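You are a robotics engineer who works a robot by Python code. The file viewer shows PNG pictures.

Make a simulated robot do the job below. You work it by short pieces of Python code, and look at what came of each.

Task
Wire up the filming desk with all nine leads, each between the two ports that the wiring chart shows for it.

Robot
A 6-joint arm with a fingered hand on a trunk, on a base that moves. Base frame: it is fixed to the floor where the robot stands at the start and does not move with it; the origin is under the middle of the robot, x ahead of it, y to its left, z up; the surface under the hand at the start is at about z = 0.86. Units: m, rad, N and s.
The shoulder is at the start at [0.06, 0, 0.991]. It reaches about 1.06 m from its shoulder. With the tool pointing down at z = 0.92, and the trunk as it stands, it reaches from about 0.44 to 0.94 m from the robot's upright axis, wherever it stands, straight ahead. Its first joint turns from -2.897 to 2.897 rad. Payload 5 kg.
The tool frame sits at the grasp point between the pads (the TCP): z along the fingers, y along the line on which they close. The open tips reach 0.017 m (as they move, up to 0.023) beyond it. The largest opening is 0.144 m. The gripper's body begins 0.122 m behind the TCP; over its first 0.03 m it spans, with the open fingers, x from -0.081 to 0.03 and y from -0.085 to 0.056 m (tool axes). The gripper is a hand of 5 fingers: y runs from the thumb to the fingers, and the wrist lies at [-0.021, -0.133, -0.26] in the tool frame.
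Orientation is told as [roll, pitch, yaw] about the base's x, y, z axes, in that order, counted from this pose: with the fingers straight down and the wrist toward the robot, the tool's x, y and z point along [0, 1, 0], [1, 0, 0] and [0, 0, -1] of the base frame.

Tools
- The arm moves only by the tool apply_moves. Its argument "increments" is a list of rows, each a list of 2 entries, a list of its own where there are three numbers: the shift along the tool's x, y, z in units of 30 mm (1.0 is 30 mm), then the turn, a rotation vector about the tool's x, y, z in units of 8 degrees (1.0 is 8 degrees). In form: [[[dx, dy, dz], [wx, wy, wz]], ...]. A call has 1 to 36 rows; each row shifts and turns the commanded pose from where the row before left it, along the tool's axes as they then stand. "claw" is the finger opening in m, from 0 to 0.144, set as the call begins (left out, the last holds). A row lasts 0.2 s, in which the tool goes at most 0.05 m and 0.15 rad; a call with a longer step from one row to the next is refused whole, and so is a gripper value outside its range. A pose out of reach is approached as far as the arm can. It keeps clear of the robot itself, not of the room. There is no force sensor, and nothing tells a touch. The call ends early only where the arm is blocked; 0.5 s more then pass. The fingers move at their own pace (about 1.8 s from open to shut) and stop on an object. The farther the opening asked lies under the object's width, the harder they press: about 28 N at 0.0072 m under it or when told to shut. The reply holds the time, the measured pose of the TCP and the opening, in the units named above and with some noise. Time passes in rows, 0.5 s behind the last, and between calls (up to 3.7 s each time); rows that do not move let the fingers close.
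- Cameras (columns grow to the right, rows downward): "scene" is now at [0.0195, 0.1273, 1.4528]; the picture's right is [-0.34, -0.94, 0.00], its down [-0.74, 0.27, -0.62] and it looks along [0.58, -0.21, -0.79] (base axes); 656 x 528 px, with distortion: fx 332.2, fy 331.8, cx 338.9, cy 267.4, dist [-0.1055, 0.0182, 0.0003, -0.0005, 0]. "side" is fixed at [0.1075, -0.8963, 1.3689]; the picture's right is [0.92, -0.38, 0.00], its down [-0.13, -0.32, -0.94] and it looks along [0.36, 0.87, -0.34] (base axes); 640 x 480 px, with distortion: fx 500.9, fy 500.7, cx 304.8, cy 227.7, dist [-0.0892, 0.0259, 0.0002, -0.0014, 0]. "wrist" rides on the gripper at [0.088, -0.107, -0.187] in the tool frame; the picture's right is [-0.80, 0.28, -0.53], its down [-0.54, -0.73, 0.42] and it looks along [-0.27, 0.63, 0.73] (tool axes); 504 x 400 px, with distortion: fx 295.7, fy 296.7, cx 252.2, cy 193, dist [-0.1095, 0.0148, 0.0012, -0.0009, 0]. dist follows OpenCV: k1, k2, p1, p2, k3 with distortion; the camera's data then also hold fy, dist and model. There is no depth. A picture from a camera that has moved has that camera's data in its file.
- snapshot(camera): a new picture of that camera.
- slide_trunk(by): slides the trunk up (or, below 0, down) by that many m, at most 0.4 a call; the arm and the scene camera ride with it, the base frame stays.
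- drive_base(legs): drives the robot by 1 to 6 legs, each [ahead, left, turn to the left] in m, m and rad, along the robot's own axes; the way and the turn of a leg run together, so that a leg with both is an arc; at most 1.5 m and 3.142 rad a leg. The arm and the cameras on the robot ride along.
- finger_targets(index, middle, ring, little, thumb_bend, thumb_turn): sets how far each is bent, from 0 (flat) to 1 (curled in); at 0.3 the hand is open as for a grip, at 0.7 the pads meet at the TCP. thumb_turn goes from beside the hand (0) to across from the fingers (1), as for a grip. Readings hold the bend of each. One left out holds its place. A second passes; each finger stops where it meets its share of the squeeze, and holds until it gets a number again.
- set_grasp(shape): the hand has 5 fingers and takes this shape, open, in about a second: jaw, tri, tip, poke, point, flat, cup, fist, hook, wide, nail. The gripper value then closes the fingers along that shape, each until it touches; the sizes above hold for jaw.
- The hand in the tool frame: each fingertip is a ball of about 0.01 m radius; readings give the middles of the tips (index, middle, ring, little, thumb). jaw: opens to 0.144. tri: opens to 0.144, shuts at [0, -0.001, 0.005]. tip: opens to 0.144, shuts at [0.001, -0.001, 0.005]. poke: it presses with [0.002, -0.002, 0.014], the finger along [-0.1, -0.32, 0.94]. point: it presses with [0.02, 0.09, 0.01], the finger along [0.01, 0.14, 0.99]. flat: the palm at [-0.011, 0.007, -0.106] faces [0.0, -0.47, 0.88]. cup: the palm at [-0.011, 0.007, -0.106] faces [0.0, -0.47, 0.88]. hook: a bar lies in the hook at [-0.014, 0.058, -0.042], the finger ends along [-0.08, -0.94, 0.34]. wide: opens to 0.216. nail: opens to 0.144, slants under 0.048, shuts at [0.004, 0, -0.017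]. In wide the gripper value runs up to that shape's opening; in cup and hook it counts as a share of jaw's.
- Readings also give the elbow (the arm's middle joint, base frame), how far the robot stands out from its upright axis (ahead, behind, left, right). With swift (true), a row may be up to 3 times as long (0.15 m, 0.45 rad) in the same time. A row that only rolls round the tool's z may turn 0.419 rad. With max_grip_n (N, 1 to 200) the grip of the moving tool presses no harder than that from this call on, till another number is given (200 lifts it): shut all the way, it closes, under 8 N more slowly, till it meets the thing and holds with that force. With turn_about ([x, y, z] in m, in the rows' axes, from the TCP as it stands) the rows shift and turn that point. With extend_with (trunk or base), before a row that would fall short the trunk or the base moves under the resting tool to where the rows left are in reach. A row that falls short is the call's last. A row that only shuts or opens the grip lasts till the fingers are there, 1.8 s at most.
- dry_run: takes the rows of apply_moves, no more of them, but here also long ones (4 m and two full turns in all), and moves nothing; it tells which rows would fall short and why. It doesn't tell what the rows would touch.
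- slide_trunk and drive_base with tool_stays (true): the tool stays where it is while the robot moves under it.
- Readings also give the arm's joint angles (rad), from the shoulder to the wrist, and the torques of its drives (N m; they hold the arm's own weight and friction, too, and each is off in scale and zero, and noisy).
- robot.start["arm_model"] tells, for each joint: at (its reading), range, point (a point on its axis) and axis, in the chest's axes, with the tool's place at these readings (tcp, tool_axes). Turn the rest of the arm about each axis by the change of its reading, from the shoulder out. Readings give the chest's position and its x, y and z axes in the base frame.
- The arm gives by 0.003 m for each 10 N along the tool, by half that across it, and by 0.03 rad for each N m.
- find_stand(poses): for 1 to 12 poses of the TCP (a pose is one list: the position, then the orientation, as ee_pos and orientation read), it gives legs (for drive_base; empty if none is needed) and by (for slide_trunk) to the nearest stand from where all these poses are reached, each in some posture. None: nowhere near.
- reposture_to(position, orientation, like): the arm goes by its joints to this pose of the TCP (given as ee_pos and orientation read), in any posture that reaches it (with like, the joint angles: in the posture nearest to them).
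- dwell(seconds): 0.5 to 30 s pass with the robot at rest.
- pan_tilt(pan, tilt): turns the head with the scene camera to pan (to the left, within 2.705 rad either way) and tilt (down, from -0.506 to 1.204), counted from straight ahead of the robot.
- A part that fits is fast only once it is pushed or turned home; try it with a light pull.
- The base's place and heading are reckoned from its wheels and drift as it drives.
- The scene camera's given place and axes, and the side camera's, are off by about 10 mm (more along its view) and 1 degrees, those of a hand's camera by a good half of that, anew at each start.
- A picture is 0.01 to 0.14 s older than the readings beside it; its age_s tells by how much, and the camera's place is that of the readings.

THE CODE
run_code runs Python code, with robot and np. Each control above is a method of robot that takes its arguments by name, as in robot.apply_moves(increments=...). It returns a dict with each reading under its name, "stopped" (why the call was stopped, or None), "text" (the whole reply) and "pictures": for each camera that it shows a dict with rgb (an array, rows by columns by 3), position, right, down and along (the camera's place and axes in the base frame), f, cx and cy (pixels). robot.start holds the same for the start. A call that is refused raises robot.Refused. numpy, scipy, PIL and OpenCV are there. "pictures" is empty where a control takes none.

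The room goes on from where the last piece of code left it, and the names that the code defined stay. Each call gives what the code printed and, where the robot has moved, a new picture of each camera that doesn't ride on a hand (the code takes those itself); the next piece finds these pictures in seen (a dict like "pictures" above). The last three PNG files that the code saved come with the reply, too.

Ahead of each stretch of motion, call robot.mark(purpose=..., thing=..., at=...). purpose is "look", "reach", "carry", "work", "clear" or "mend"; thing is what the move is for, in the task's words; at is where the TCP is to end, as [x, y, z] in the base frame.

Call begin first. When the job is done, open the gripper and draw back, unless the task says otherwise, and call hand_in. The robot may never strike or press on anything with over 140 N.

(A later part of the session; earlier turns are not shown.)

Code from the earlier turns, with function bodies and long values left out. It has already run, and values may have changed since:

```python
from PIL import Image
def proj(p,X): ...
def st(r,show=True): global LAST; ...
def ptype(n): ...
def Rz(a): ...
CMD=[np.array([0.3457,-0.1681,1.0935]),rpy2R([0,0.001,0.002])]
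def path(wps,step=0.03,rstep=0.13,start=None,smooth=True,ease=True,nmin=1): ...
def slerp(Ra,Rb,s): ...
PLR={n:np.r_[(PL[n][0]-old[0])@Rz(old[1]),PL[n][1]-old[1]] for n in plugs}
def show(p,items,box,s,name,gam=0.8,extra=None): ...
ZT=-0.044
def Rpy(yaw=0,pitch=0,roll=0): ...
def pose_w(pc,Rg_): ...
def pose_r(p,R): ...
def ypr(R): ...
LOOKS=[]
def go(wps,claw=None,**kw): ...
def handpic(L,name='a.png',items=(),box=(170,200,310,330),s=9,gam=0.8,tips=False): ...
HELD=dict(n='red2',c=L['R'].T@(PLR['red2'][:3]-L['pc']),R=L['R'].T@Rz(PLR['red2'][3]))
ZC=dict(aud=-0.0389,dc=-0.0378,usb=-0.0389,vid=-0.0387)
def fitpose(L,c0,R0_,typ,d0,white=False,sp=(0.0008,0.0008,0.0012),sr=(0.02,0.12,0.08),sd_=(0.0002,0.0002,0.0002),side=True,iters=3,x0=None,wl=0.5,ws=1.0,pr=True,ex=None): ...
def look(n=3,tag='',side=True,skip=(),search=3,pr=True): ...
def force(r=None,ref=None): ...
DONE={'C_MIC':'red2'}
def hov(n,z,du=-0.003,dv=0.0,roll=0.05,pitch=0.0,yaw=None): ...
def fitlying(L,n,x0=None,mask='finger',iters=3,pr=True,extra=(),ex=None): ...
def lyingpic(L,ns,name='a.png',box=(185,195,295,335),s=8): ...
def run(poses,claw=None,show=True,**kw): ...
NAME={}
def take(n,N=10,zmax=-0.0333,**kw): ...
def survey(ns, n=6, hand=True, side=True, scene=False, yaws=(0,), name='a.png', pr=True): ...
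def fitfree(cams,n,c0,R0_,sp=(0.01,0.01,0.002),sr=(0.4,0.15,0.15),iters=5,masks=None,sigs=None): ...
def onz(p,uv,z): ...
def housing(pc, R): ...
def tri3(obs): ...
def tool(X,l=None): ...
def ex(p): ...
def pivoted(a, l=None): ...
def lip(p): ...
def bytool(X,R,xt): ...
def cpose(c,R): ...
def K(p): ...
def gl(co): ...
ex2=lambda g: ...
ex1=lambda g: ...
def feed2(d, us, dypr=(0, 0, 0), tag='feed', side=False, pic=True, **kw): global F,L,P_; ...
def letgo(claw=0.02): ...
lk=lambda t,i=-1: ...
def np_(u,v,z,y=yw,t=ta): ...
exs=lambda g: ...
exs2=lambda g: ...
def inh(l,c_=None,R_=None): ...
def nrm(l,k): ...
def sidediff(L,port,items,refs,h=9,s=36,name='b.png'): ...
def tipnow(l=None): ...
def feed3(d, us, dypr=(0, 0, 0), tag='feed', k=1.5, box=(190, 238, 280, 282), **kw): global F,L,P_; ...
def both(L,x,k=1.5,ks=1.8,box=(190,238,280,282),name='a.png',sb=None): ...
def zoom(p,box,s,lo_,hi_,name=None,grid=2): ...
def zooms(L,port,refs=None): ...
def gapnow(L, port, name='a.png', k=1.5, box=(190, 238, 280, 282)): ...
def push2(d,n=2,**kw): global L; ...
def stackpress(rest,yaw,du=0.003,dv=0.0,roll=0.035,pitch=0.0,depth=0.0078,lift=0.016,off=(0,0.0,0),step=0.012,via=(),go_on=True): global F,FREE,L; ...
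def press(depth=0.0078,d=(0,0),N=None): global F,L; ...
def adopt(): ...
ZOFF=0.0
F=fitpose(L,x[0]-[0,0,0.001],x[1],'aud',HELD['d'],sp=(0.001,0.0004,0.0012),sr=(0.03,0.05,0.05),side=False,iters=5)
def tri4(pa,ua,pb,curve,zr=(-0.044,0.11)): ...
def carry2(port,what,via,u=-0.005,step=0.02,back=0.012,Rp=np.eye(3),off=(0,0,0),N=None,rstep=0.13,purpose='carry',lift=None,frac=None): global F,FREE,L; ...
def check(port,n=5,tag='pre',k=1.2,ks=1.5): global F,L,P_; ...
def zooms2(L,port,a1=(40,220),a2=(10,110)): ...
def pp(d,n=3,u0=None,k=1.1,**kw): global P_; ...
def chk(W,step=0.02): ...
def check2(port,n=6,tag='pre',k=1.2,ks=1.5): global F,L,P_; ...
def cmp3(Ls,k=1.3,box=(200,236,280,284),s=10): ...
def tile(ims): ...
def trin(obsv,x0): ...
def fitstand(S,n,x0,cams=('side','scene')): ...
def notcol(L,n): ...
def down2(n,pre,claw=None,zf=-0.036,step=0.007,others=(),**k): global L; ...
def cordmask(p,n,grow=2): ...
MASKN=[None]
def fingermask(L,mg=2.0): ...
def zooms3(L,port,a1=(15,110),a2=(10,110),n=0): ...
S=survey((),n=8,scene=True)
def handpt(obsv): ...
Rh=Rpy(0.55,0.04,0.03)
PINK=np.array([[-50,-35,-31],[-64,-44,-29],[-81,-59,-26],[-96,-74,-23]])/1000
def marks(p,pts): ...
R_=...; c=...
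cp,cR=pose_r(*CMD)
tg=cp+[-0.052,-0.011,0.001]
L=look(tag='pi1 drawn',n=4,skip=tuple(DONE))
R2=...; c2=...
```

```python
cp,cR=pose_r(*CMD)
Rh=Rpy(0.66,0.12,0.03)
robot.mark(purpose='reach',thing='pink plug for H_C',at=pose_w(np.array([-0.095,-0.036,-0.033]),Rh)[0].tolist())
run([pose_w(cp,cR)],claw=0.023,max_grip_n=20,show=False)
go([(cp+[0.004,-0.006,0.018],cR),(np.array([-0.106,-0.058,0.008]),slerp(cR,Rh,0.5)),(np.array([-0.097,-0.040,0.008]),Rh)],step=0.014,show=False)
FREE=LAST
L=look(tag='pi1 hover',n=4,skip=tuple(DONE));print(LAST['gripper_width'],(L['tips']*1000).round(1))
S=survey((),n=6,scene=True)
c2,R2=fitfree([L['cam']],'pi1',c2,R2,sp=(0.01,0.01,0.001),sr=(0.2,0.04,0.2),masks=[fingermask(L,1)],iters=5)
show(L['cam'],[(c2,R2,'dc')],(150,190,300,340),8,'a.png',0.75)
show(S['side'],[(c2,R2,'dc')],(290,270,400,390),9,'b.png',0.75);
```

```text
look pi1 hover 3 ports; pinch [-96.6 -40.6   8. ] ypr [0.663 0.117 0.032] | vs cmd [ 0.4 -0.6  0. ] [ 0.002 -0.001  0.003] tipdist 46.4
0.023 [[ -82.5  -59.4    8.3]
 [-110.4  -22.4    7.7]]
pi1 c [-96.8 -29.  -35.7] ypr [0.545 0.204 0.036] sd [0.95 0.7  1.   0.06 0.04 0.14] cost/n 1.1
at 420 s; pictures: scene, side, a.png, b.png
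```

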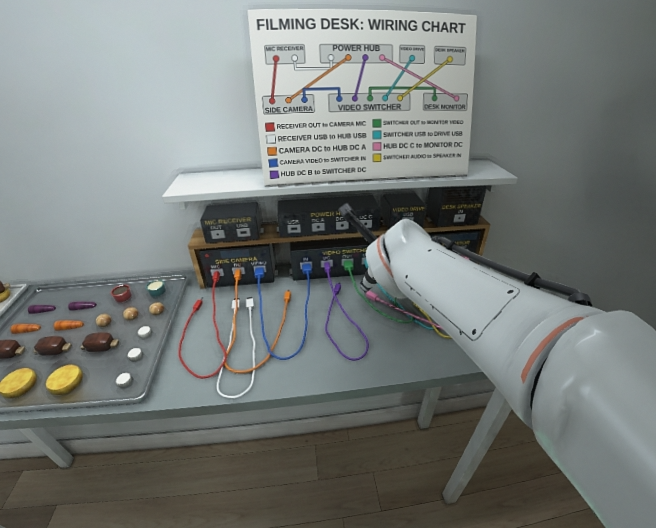

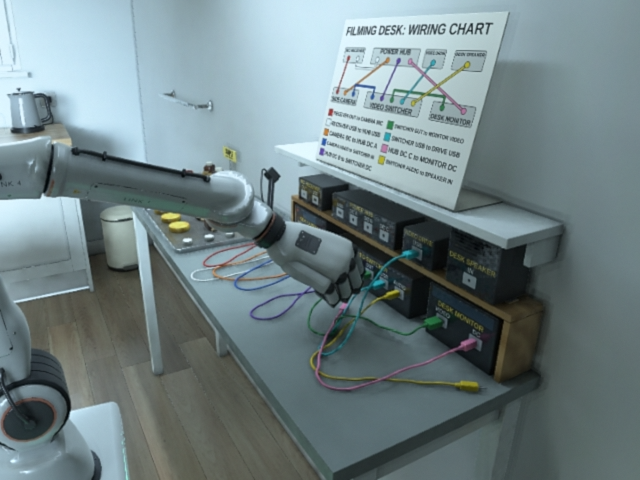

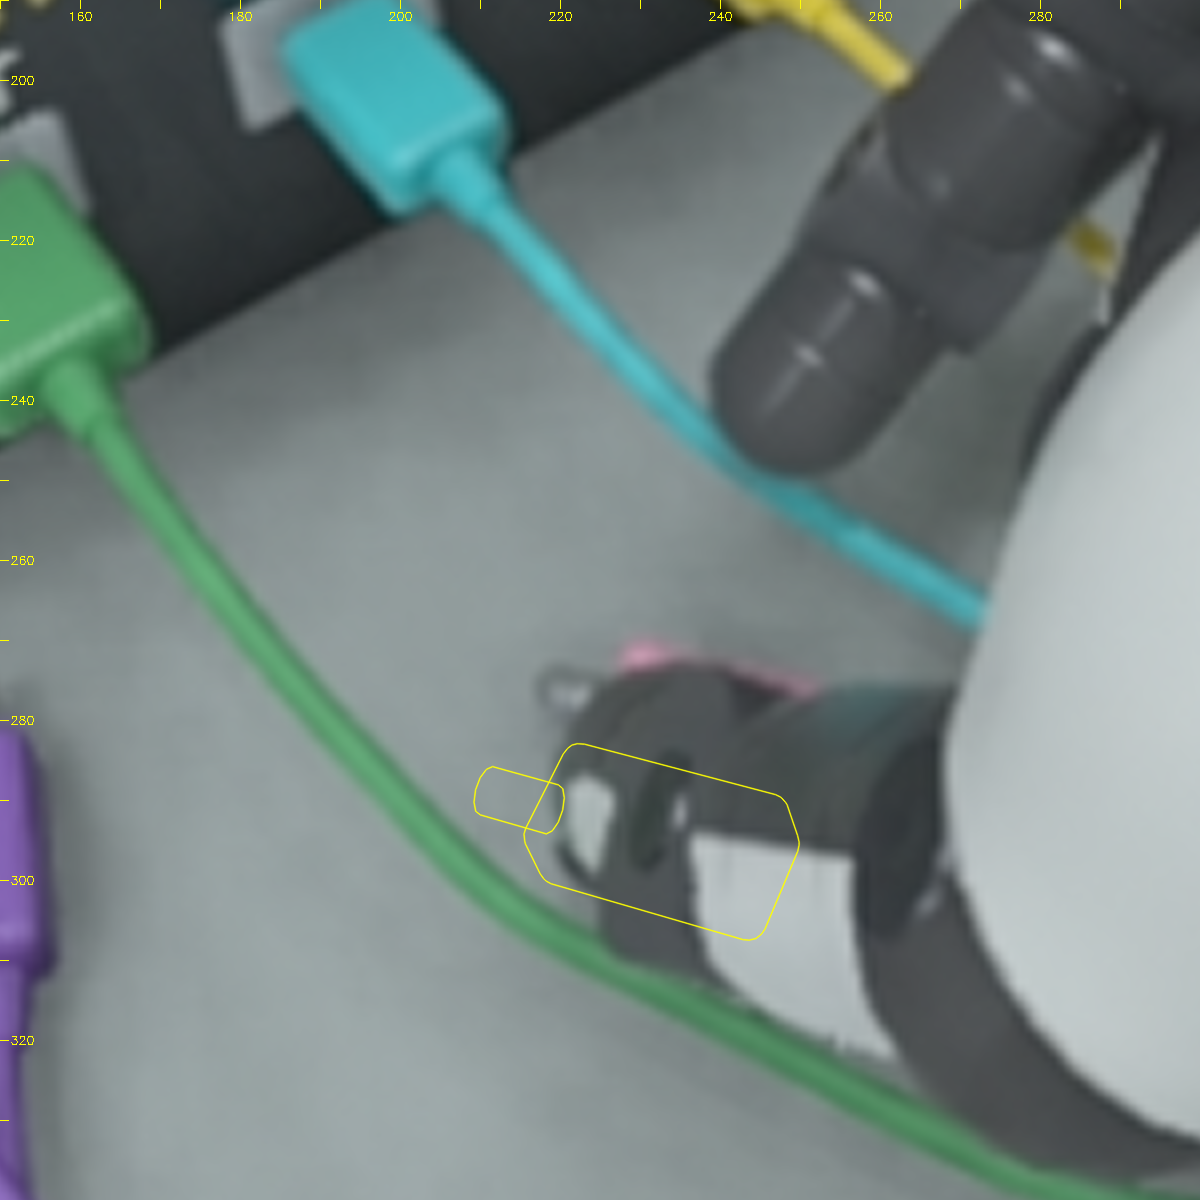

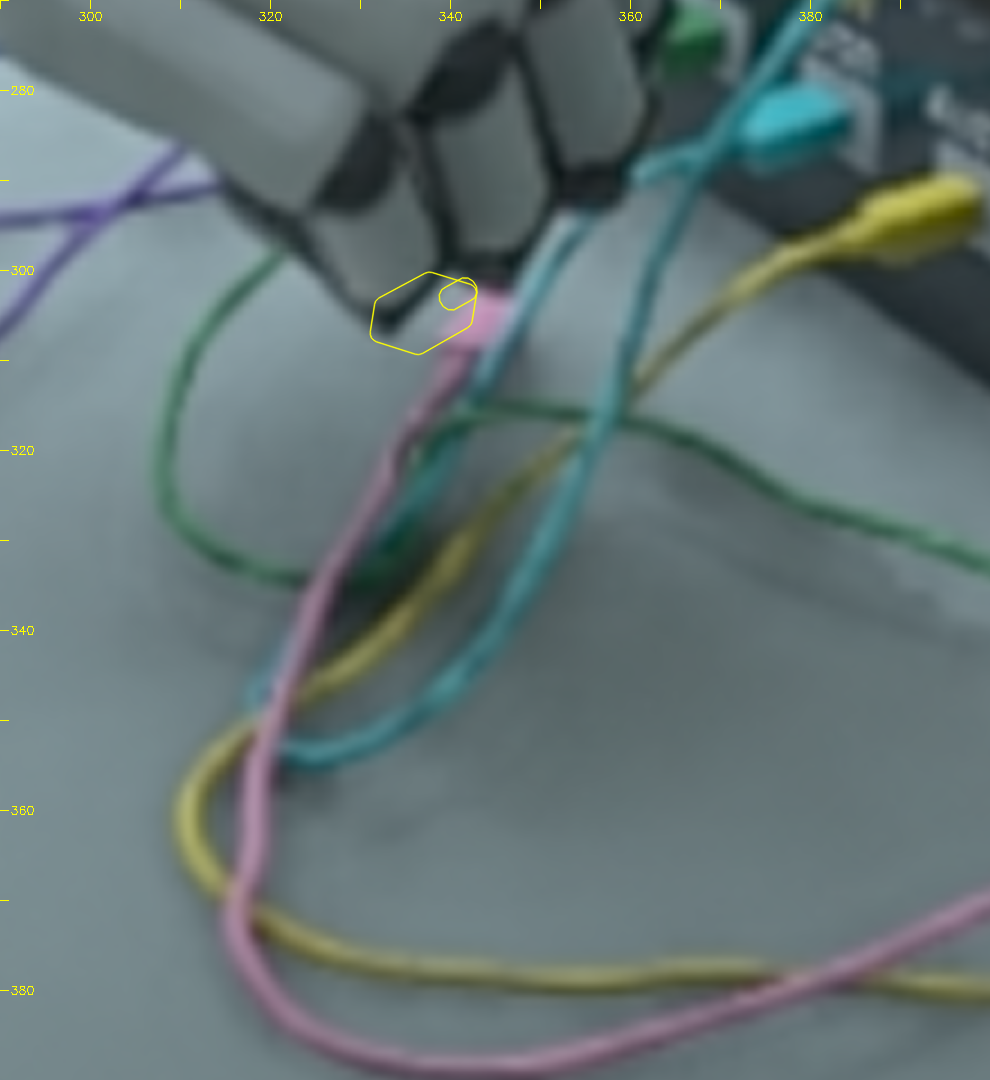

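```python
X=onz(L['cam'],np.array([218.,276.]),-0.039);print(X)
c2=X-Rpy(0.65,0.18,0)@[0.0224,0,0]
c2,R2=fitfree([L['cam'],S['scene'],S['side']],'pi1',c2,Rpy(0.65,0.18,0),sp=(0.005,0.005,0.002),sr=(0.15,0.1,0.15),masks=[fingermask(L,-1),cordmask(S['scene'],'pi1',0),cordmask(S['side'],'pi1',0)],iters=5)
its=[(c2,R2,'dc')]
a=show(L['cam'],its,(205,245,285,305),10,None,0.75);b=show(S['scene'],its,(355,275,415,320),13.34,None,0.8);d=show(S['side'],its,(325,290,365,320),20,None,0.7)
Image.fromarray(np.vstack([np.hstack([a[:600,:800],b[:600,:800]]),np.hstack([d[:600,:800],d[:600,:800]*0])])).save('a.png')
tS=[(371,286),(361,289),(354,296),(347,306),(342,316),(335,327)]
for px in[(215,222),(230,236),(245,249),(260,259),(273,266)]: print('teal',tri4(L['cam'],px,S['side'],tS,zr=(-0.044,0.02)))
```

```text
[-0.072  -0.0297 -0.039 ]
pi1 c [-90.3 -42.5 -36.4] ypr [ 0.635  0.044 -0.042] sd [0.44 0.3  0.52 0.02 0.03 0.09] cost/n 2.0
teal ([-43.0, -49.0, -1.0], np.float64(0.1))
teal ([-63.0, -52.0, -4.0], np.float64(0.2))
teal ([-78.0, -57.0, -11.0], np.float64(0.2))
teal ([-92.0, -64.0, -17.0], np.float64(0.1))
teal ([-103.0, -70.0, -21.0], np.float64(0.1))
at 420 s; pictures: a.png
```

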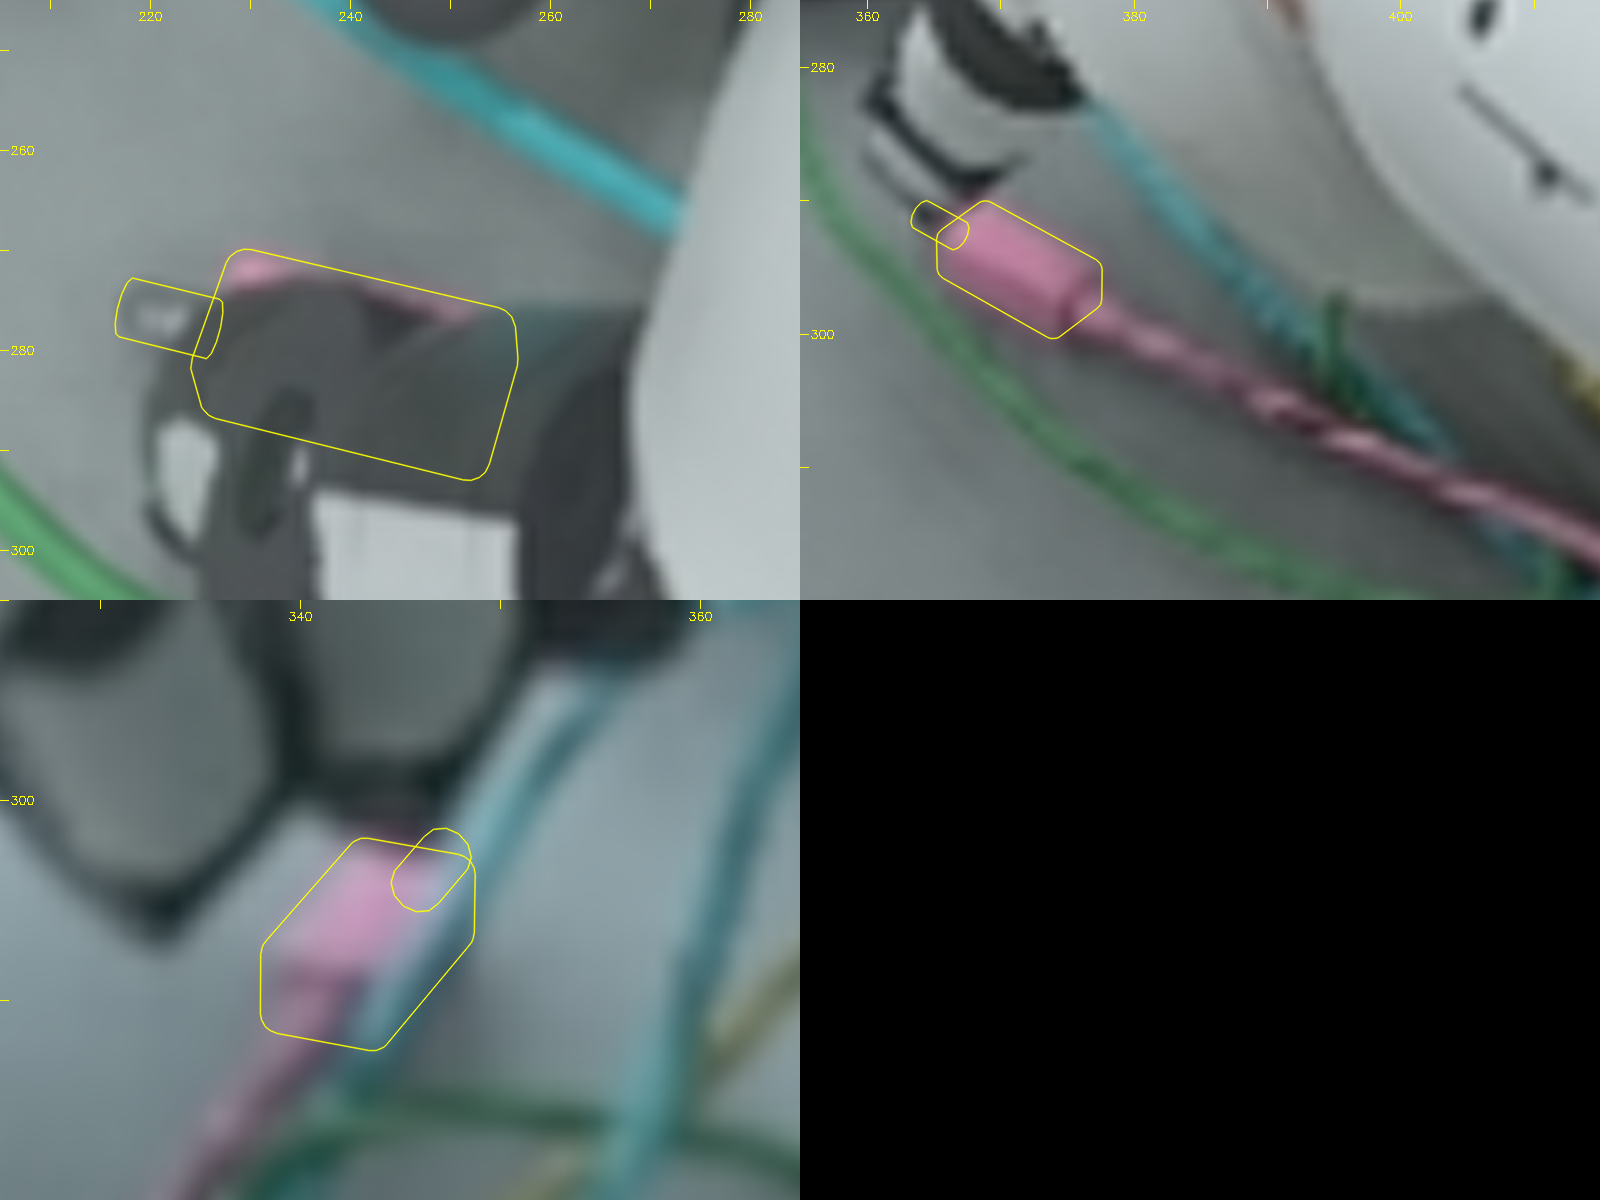

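```python
PLR['pi1']=np.array([-0.0903,-0.0425,-0.0378,0.635]);kw=dict(du=-0.0045,roll=0.07,pitch=0.07)
robot.mark(purpose='reach',thing='pink plug for H_C',at=pose_w(*hov('pi1',-0.035,dv=0.0007,**kw))[0].tolist())
go([hov('pi1',0.002,dv=0.009,**kw),hov('pi1',-0.0175,dv=0.009,**kw)],step=0.009,claw=0.008,max_grip_n=20,show=False)
go([hov('pi1',-0.019,dv=0.001,**kw),hov('pi1',-0.027,dv=0.0007,**kw)],step=0.005,claw=0.019,show=False)
L=look(tag='pi1 half down',n=4,skip=tuple(DONE));print(force(),(L['tips']*1000).round(1).tolist())
PLR['pi1']=fitlying(L,'pi1');print('tips in plug frame',(((L['tips']-PLR['pi1'][:3])@Rz(PLR['pi1'][3]))*1000).round(1).tolist())
lyingpic(L,('pi1',),name='b.png');
```

```text
look pi1 half down 2 ports; pinch [-94.5 -44.4 -26.5] ypr [0.643 0.071 0.071] | vs cmd [-0.1  0.2  0.5] [0.008 0.001 0.   ] tipdist 38.5
[-4.   0.3  1.5] [[-83.0, -61.0, -26.2], [-104.5, -29.0, -26.3]]
lying pi1 [-89.7 -43.2 -37.8] 0.711 moved [ 0.62 -0.69  0.08] cost/n 1.1
tips in plug frame [[-6.6, -17.8, 11.6], [-2.0, 20.4, 11.5]]
at 423 s; pictures: scene, side, b.png
```

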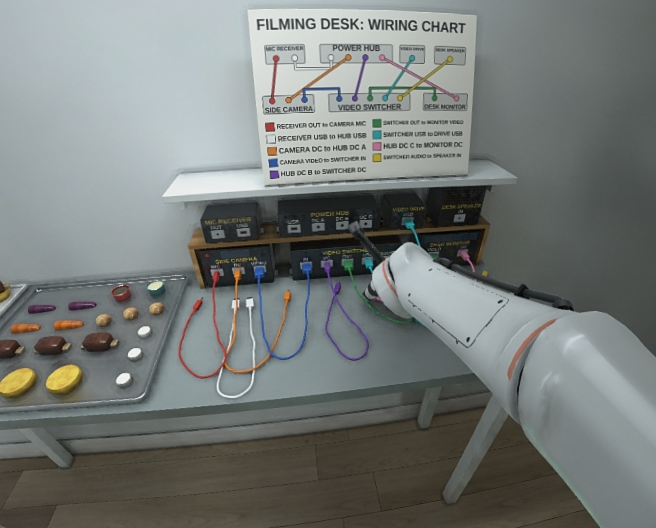

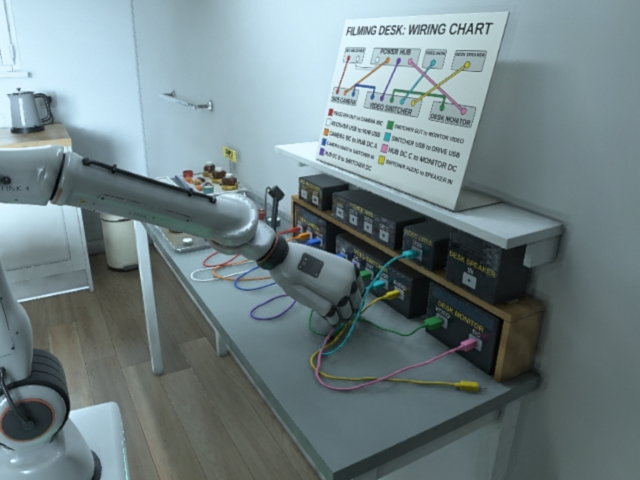

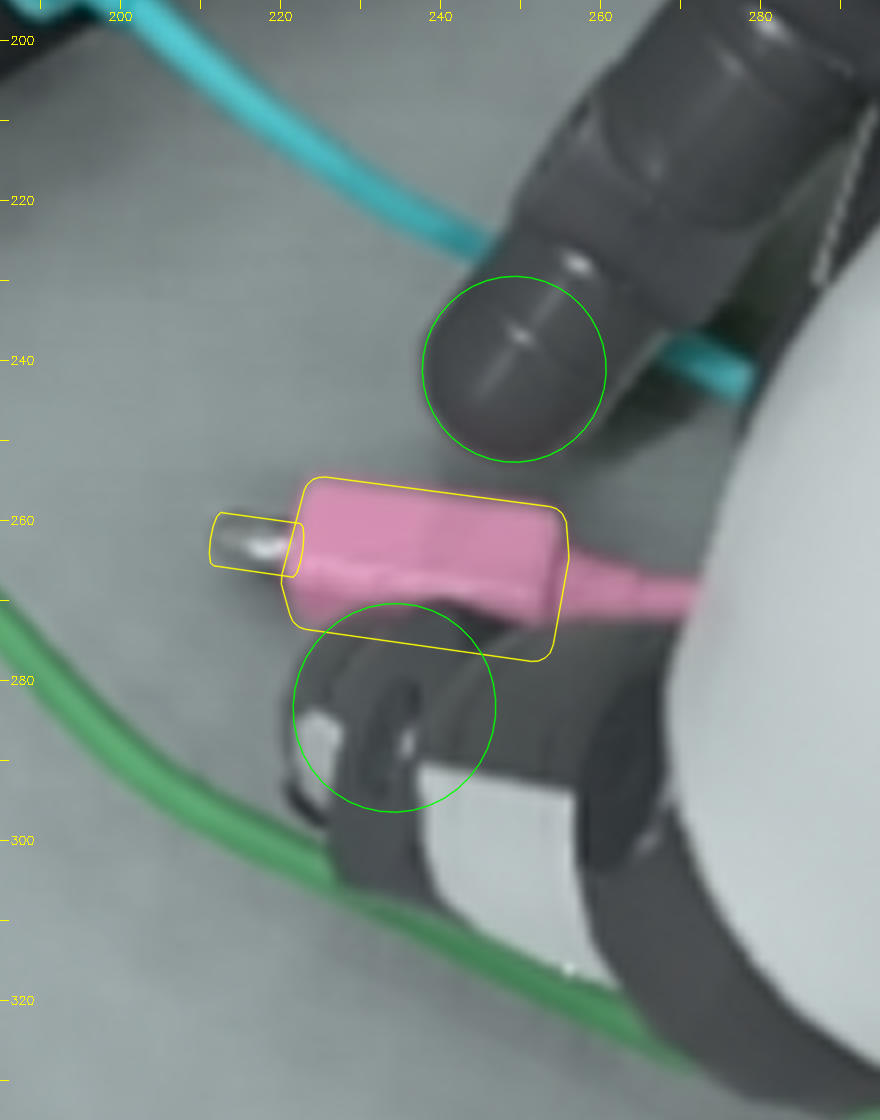

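```python
PLR['pi1']=np.array([-0.0903,-0.0428,-0.0378,0.66])
take('pi1',N=8,du=-0.0045,dv=0.0005,roll=0.07,pitch=0.06,zmax=-0.0325)
```

```text
look pi1 open 2 ports; pinch [-94.2 -45.  -33.3] ypr [0.662 0.057 0.068] | vs cmd [-0.   0.2  2.7] [ 0.002 -0.003  0.   ] tipdist 40.3
[-2.4  0.  -2.5] [[-80.9, -60.7, -34.1], [-105.4, -28.8, -31.7]]
lying pi1 [-89.4 -43.3 -37.8] 0.72 moved [ 0.93 -0.49  0.06] cost/n 1.4
tips in plug frame [[-5.1, -18.7, 3.7], [-2.4, 21.5, 6.1]]
look pi1 shut 2 ports; pinch [-94.5 -45.2 -33.4] ypr [0.66  0.055 0.07 ] | vs cmd [-0.4  0.   2.6] [-0.    -0.004  0.003] tipdist 29.0
[ 0.1 -0.4 -4.5] [[-84.8, -55.1, -32.8], [-101.9, -31.6, -32.3]]
fit c [-89.7 -40.1 -37.8] ypr [ 0.707  0.    -0.002] TIP [-72.8 -25.6 -37.8] d [-0.4  3.2 -0. ] [-0.013  0.    -0.002] [-0.4 -0.7 -0. ] cost 44.2 sd [0.24 0.22 0.05 0.01 0.   0.03]
in hand [ 7.1  0.8 -4.1] [ 0.051 -0.051 -0.074]
at 425 s; pictures: scene, side, b.png, a.png
```

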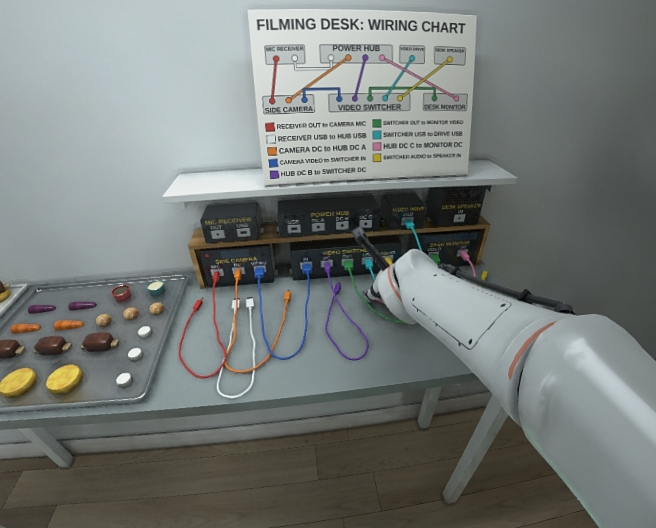

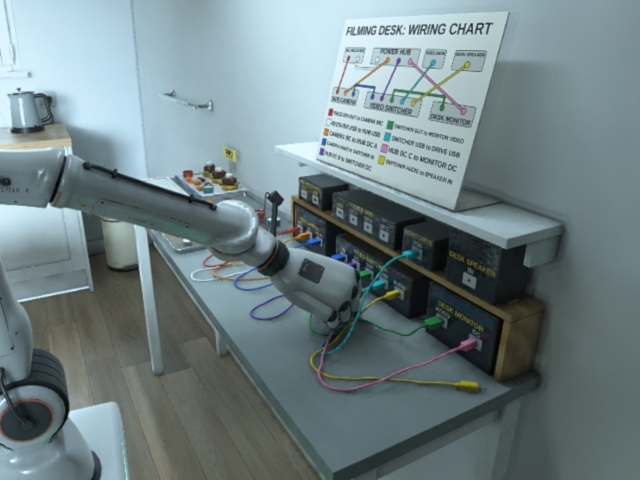

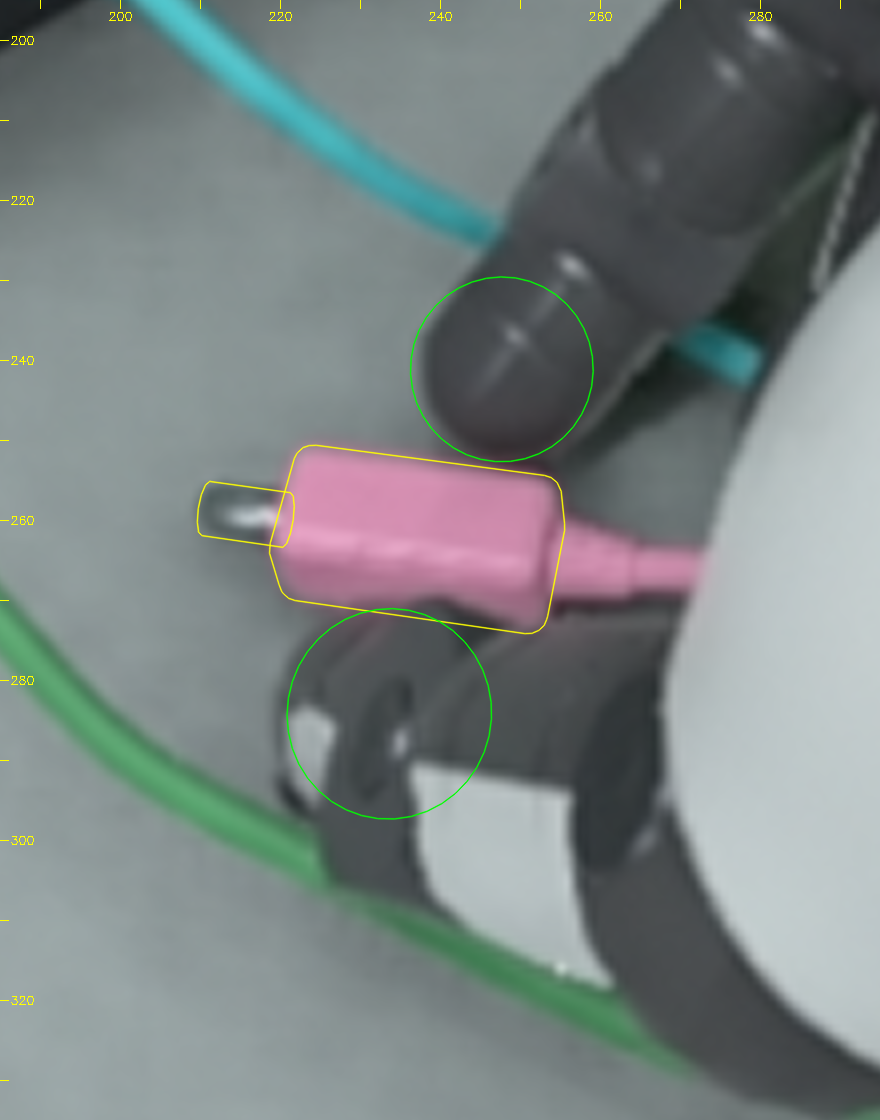

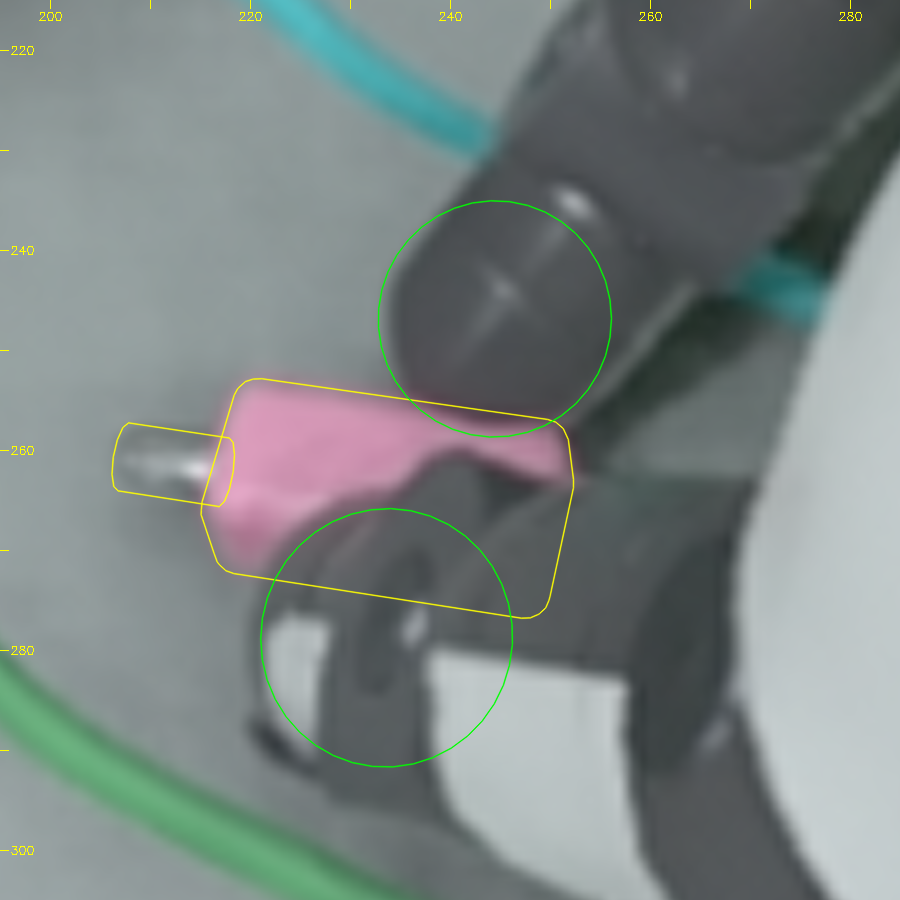

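```python
MASKN[0]='pu1'
for l in (lk('pi1 hover'),lk('pi1 cord hover'),L):
    x=fitlying(l,'pu1',iters=4)
PLR['pu1']=fitlying(lk('pi1 hover'),'pu1',extra=[lk('pi1 cord hover')['cam']],iters=4)
MASKN[0]=None
handpic(lk('pi1 hover'),'a.png',items=[(PLR['pu1'][:3],Rz(PLR['pu1'][3]),'dc')],box=(60,200,240,380),s=6);print(ZOFF)
for l in LOOKS:
    if 'over' in l['tag'].split() or 'pressed' in l['tag'] or (l['tag'].endswith('shut') and l['r']['shape']=='tip'):
        ft=np.array(l['r']['fingertips']);print(l['tag'],round(np.linalg.norm(ft[0]-ft[4])*1000,1),(l['tips'][:,2]*1000).round(1),round(l['cmd'][0][2]*1000,1))
```

```text
lying pu1 [-52.3  32.1 -37.8] -0.387 moved [ 0.35  0.11 -0.03] cost/n 1.2
lying pu1 [-52.4  32.1 -37.8] -0.39 moved [ 0.33  0.14 -0.03] cost/n 1.4
lying pu1 [-52.1  32.1 -37.8] -0.389 moved [ 0.64  0.14 -0.03] cost/n 1.5
lying pu1 [-52.3  32.1 -37.8] -0.389 moved [ 0.35  0.11 -0.03] cost/n 1.2
0.0
red2 shut 26.7 [-30.8 -32.3] -33.5
pressed 28.4 [3.9 0.8] 0.2
pressed2 27.4 [2.6 0.6] -1.8
pressed3 27.4 [3.3 1.4] -0.8
pressed4 27.7 [3.4 0.7] -0.3
or1 shut 29.2 [-33.3 -31.8] -35.0
bl1 shut 39.0 [-32.9 -32.1] -35.7
bl2 shut 36.8 [-34.1 -32.3] -36.0
pu2 shut 28.3 [-33.5 -33.1] -36.0
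gr1 shut 37.5 [-34.  -32.5] -36.0
gr2 shut 37.5 [-33.9 -33. ] -36.0
gr2 skew shut 49.9 [-34.5 -31.9] -33.6
gr2 skew shut 41.1 [-34.4 -31.4] -33.6
gr2 over pink 40.0 [-22.8 -21.8] -22.4
gr2 pressed 37.3 [-25.5 -24.7] -29.5
te1 shut 34.0 [-35.4 -32.4] -35.5
te1 over twin 17.2 [-24.3 -23.4] -23.8
te1 shut 29.9 [-33.2 -31.9] -37.5
te1 over te2 35.5 [-24.4 -24. ] -44.4
te1 tip shut 32.3 [-27.9 -28.7] -29.2
te2 over pi1 34.8 [-20.1 -18.5] -39.4
te2 tip shut 32.2 [-25.4 -28.6] -26.5
ye1 shut 29.8 [-33.1 -32. ] -36.0
ye1 over pi2 29.7 [-15.8 -15.6] -15.5
ye1 pressed 28.6 [-22.9 -20.9] -29.0
ye1 pressed 28.7 [-29.2 -28.4] -30.2
pi2 shut 30.4 [-34.  -32.5] -36.0
pi1 shut 31.8 [-33.6 -32.5] -36.0
pi1 cord shut 21.2 [-29.1 -29.7] -28.5
pi1 shut 29.0 [-32.8 -32.3] -36.0
at 425 s; pictures: a.png
```

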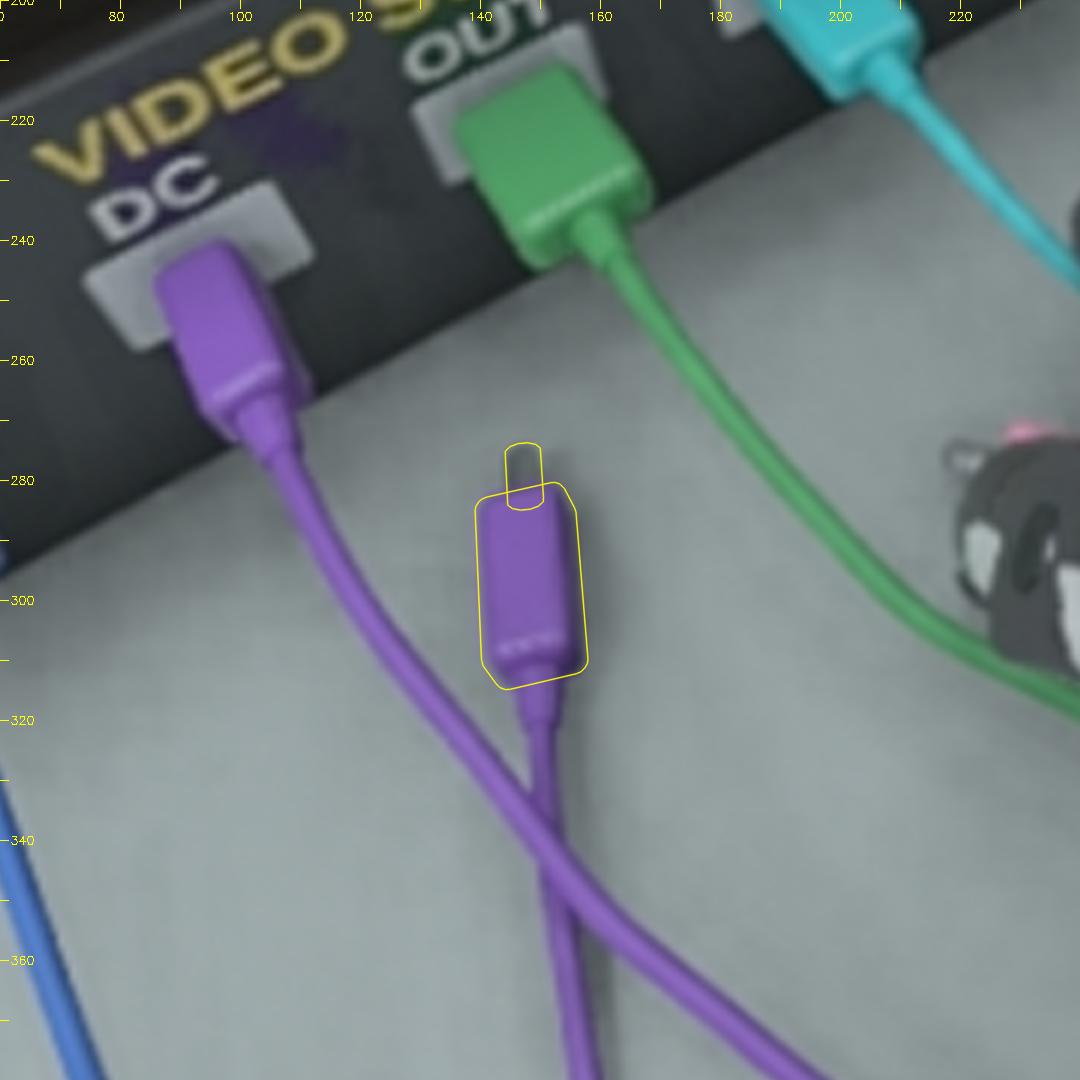

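```python
def over(rest,yaw,via,x=0.0,hp=0.0,roll=0.035,off=(0,0.0003,0.0007),lift=(0,0,0.016),frac=None,step=0.014,N=None,gap=0.004):
    # the pinch goes over the point x of the lying plug, the held plug a little above it
    global L,F,FREE
    n=HELD['n'];typ=ptype(n);cp,cR=pose_r(*CMD);rt=ptype(rest)
    zc=2*ZC[rt]-ZT+(ZC[typ]-ZT)
    Rh=Rpy(yaw-ypr(HELD['R'])[0],hp,roll);pc=PLR[rest][:3]+Rz(PLR[rest][3])@[x,0,0]
    pc=pc-Rh@[0,HELD['c'][1],0];pc[2]=zc-(Rh@HELD['c'])[2];pc=pc+off;stackpress.z=zc;stackpress.pose=(pc,Rh)
    robot.mark(purpose='carry',thing=NAME[n]+' (seat it deeper in the pinch on a lying plug)',at=pose_w(pc-[0,0,0.006],Rh)[0].tolist())
    fs=[pose_w(cp+np.array(lift)*f,cR) for f in(0.2,0.6)]
    W=[(cp+lift,cR)]+[(np.array(p),slerp(cR,Rh,(i+1)/len(via) if frac is None else frac[i])) for i,p in enumerate(via)]+[(pc+[0,0,gap],Rh)]
    ps=fs+path([pose_w(*w) for w in W],step=step,rstep=0.11,start=fs[-1]);hg=min(housing(*pose_r(*p)) for p in ps);print('rows',len(ps),'camera gap',hg);assert hg>2
    kw={} if N is None else dict(claw=0.0,max_grip_n=N)
    run(ps,show=False,**kw);FREE=LAST
    L=look(tag=n+' over '+rest,n=3,skip=tuple(DONE));x=inh(L)
    F=fitpose(L,x[0],x[1],typ,HELD['d'],white=n[:2]=='wh',sp=(0.001,0.0004,0.0012),sr=(0.03,0.1,0.05),side=False)
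    print('held plug in rest frame',(((F['c']-PLR[rest][:3])@Rz(PLR[rest][3]))*1000).round(1),'tips',(((L['tips']-PLR[rest][:3])@Rz(PLR[rest][3]))*1000).round(1).tolist(),'contact z',round(zc*1000,1))
    handpic(L,'a.png',items=[(F['c'],F['R'],typ),(PLR[rest][:3],Rz(PLR[rest][3]),rt)],box=(185,215,285,305),s=10,gam=0.7,tips=True)
over('pu1',0.06,[(-0.090,-0.030,0.010),(-0.068,0.012,0.016),(-0.056,0.024,0.006),(-0.054,0.025,-0.009)],frac=(0.2,0.7,1,1),N=9,hp=0.01)
```

```text
rows 15 camera gap 61.6
look pi1 over pu1 3 ports; pinch [-53.   31.2 -14.7] ypr [0.012 0.003 0.04 ] | vs cmd [-0.7 -0.4  1.8] [ 0.003 -0.007  0.005] tipdist 28.3
fit c [-47.1  32.1 -18.4] ypr [ 0.058  0.047 -0.027] TIP [-25.   33.4 -19.5] d [-0.9 -0.2  0.6] [0.001 0.097 0.006] [-0.1 -0.   0. ] cost 32.6 sd [0.29 0.33 0.62 0.02 0.04 0.04]
held plug in rest frame [ 4.8  1.9 19.4] tips [[8.3, -15.7, 22.3], [-3.2, 10.1, 23.0]] contact z -25.4
at 429 s; pictures: scene, side, a.png
```

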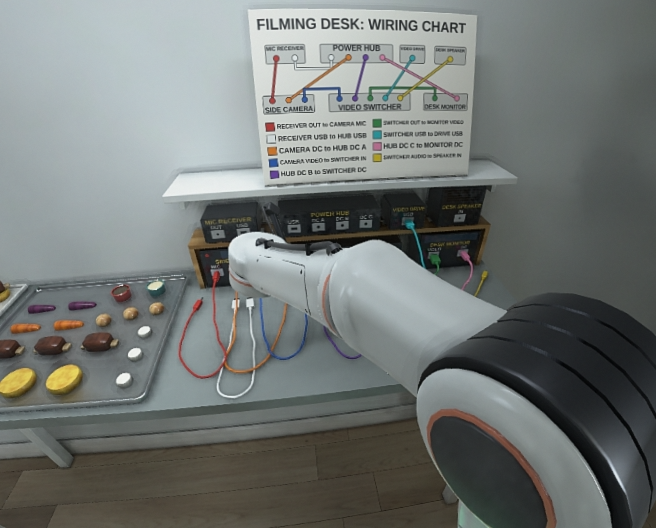

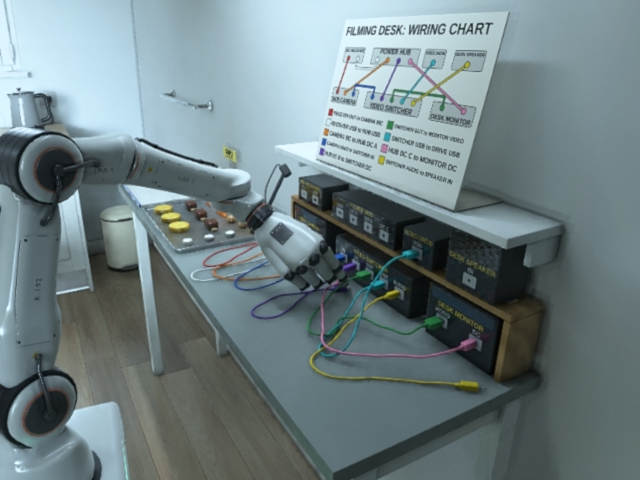

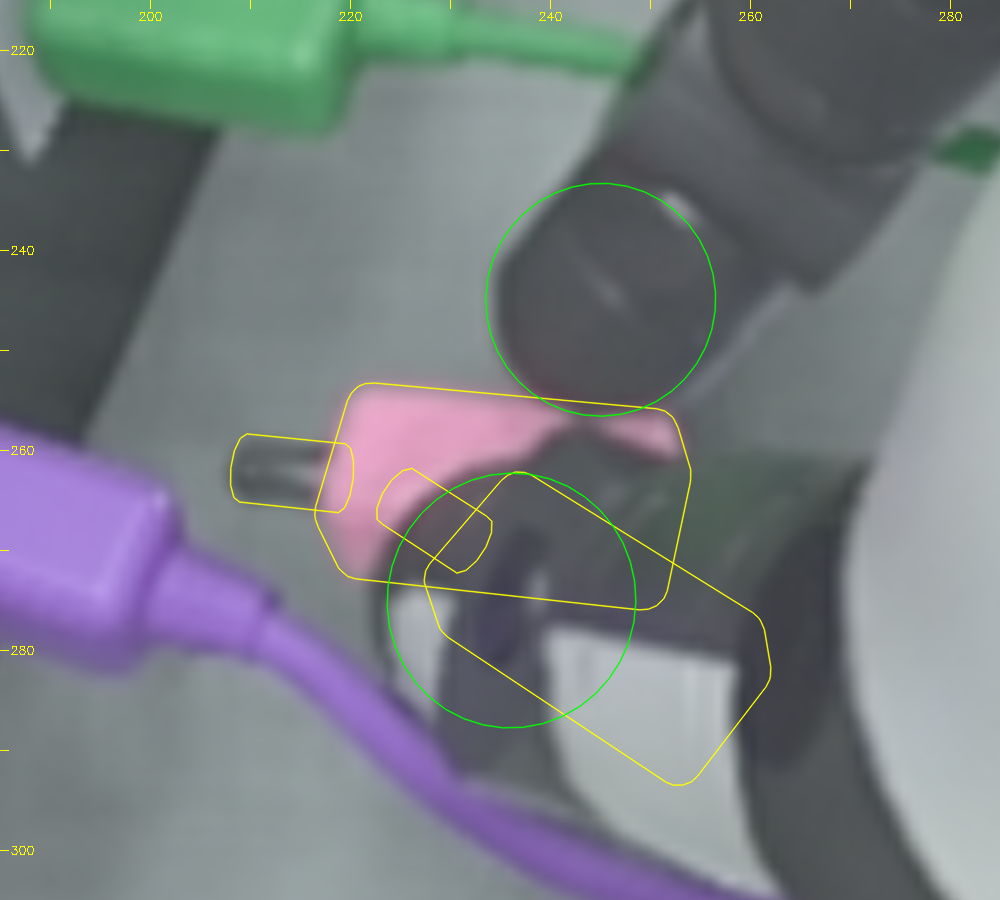

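```python
press(0.0068,d=(0.4,2.2),N=5)
print((L['tips']*1000).round(1))
c0=proj(L['side'],L['pc'])[0];show(L['side'],[(F['c'],F['R'],'dc'),(PLR['pu1'][:3],Rz(PLR['pu1'][3]),'dc')],(c0[0]-30,c0[1]-20,c0[0]+25,c0[1]+18),20,'a.png',0.65);
```

```text
look pi1 pressed 3 ports; pinch [-52.1  33.4 -19.9] ypr [ 0.013 -0.008  0.04 ] | vs cmd [-0.2 -0.4  7.4] [ 0.004 -0.018  0.005] tipdist 28.4
[-0.8 -0.1 -9.9] 0.0002
fit c [-44.6  31.4 -25.4] ypr [0.054 0.005 0.009] TIP [-22.4  32.6 -25.5] d [ 0.4 -3.   0.1] [-0.008  0.005  0.009] [-0. -0. -0.] cost 32.7 sd [0.21 0.33 0.3  0.02 0.02 0.03]
tips in plug frame [[-6.4, -14.6, 3.7], [-5.4, 13.7, 6.2]]
[[-50.2  16.5 -21.8]
 [-50.7  44.8 -19. ]]
at 431 s; pictures: scene, side, b.png, a.png
```

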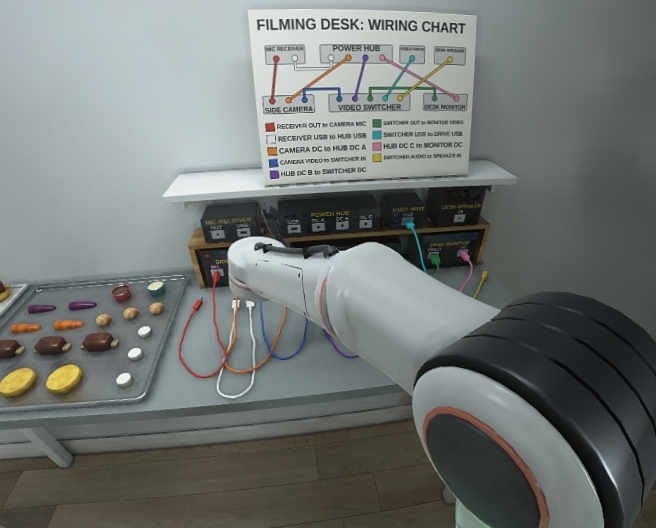

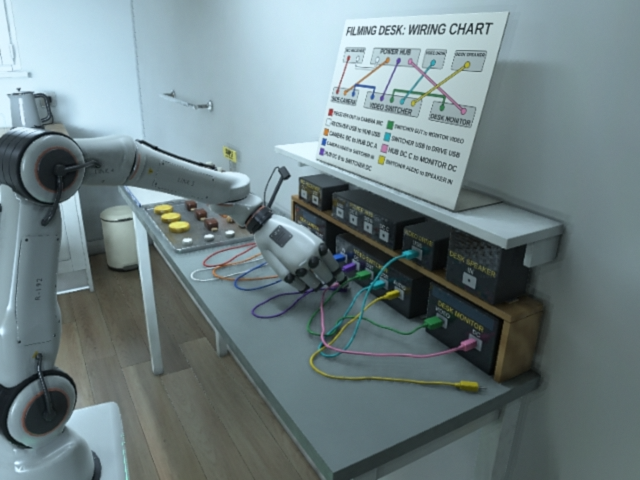

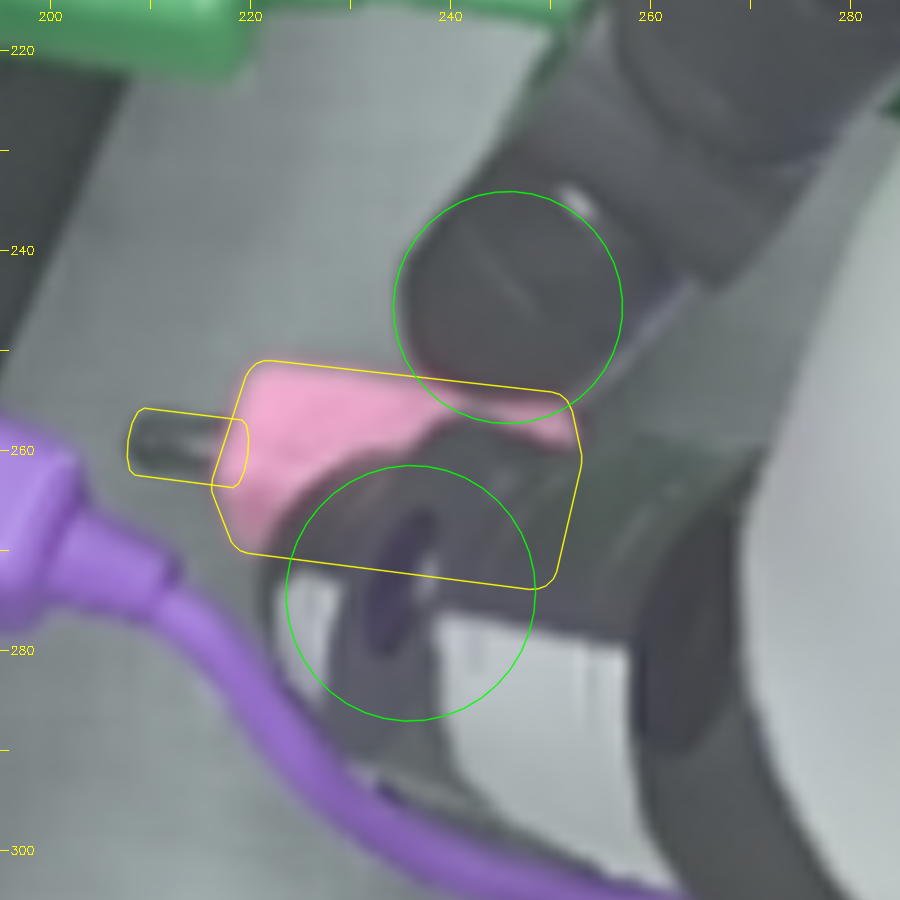

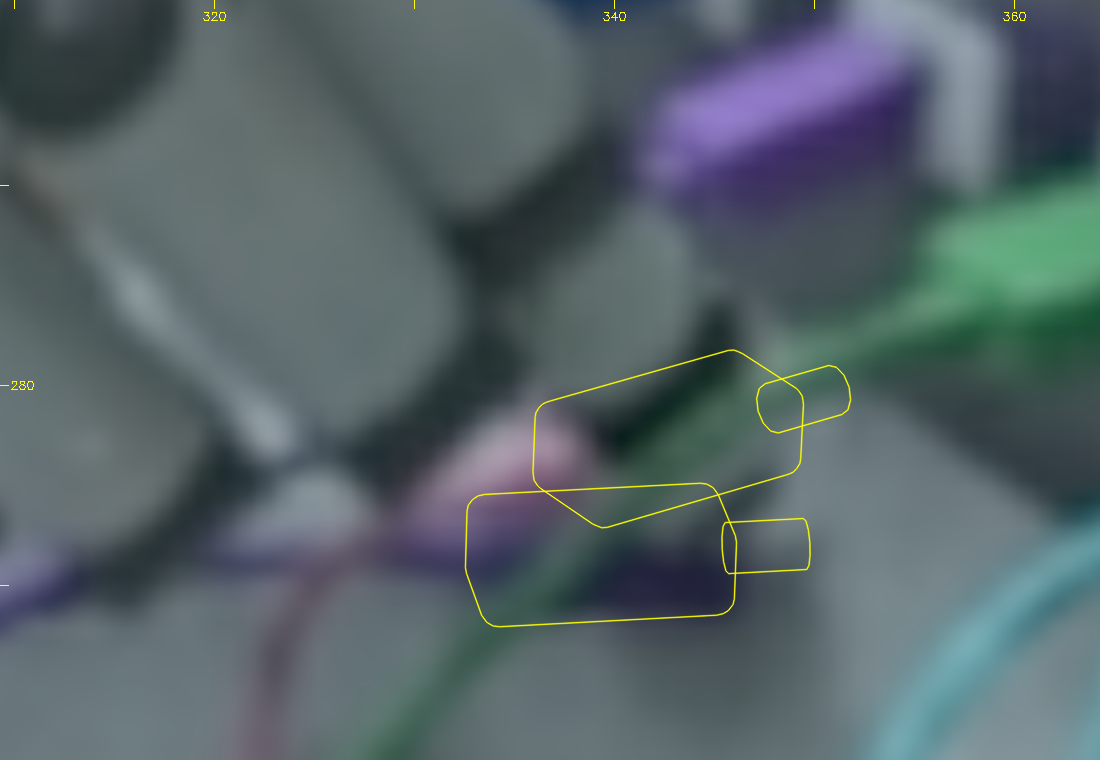

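```python
def repress(N,dz=0.0,d=(0,0)):
    global L,F
    n=HELD['n'];typ=ptype(n);cp,cR=pose_r(*CMD)
    run([pose_w(cp+[d[0]/1000,d[1]/1000,dz],cR)],claw=0.0,max_grip_n=N,show=False)
    L=look(tag=n+' pressed',n=4,skip=tuple(DONE));print(force(),LAST['gripper_width'])
    F=fitpose(L,np.r_[F['c'][:2],stackpress.z],Rz(ypr(F['R'])[0]),typ,HELD['d'],white=n[:2]=='wh',sp=(0.003,0.003,0.0003),sr=(0.1,0.02,0.03),sd_=(0.0003,0.0003,0.0002),side=False,iters=5)
    print('tips in plug frame',(((L['tips']-F['c'])@F['R'])*1000).round(1).tolist())
    handpic(L,'b.png',items=[(F['c'],F['R'],typ)],box=(195,215,285,305),s=10,gam=0.7,tips=True)
repress(3.0)
```

```text
look pi1 pressed 3 ports; pinch [-52.3  33.5 -19.9] ypr [ 0.013 -0.007  0.04 ] | vs cmd [-0.4 -0.4  7.4] [ 0.004 -0.017  0.005] tipdist 27.3
[-0.2 -0.1 -9.7] 0.0002
fit c [-44.4  31.7 -25.4] ypr [0.059 0.008 0.008] TIP [-22.2  33.  -25.6] d [0.2 0.3 0. ] [0.005 0.008 0.008] [-0.1 -0.  -0. ] cost 24.1 sd [0.22 0.36 0.3  0.02 0.02 0.03]
tips in plug frame [[-6.7, -13.3, 4.3], [-4.3, 13.8, 6.5]]
at 431 s; pictures: scene, side, b.png
```

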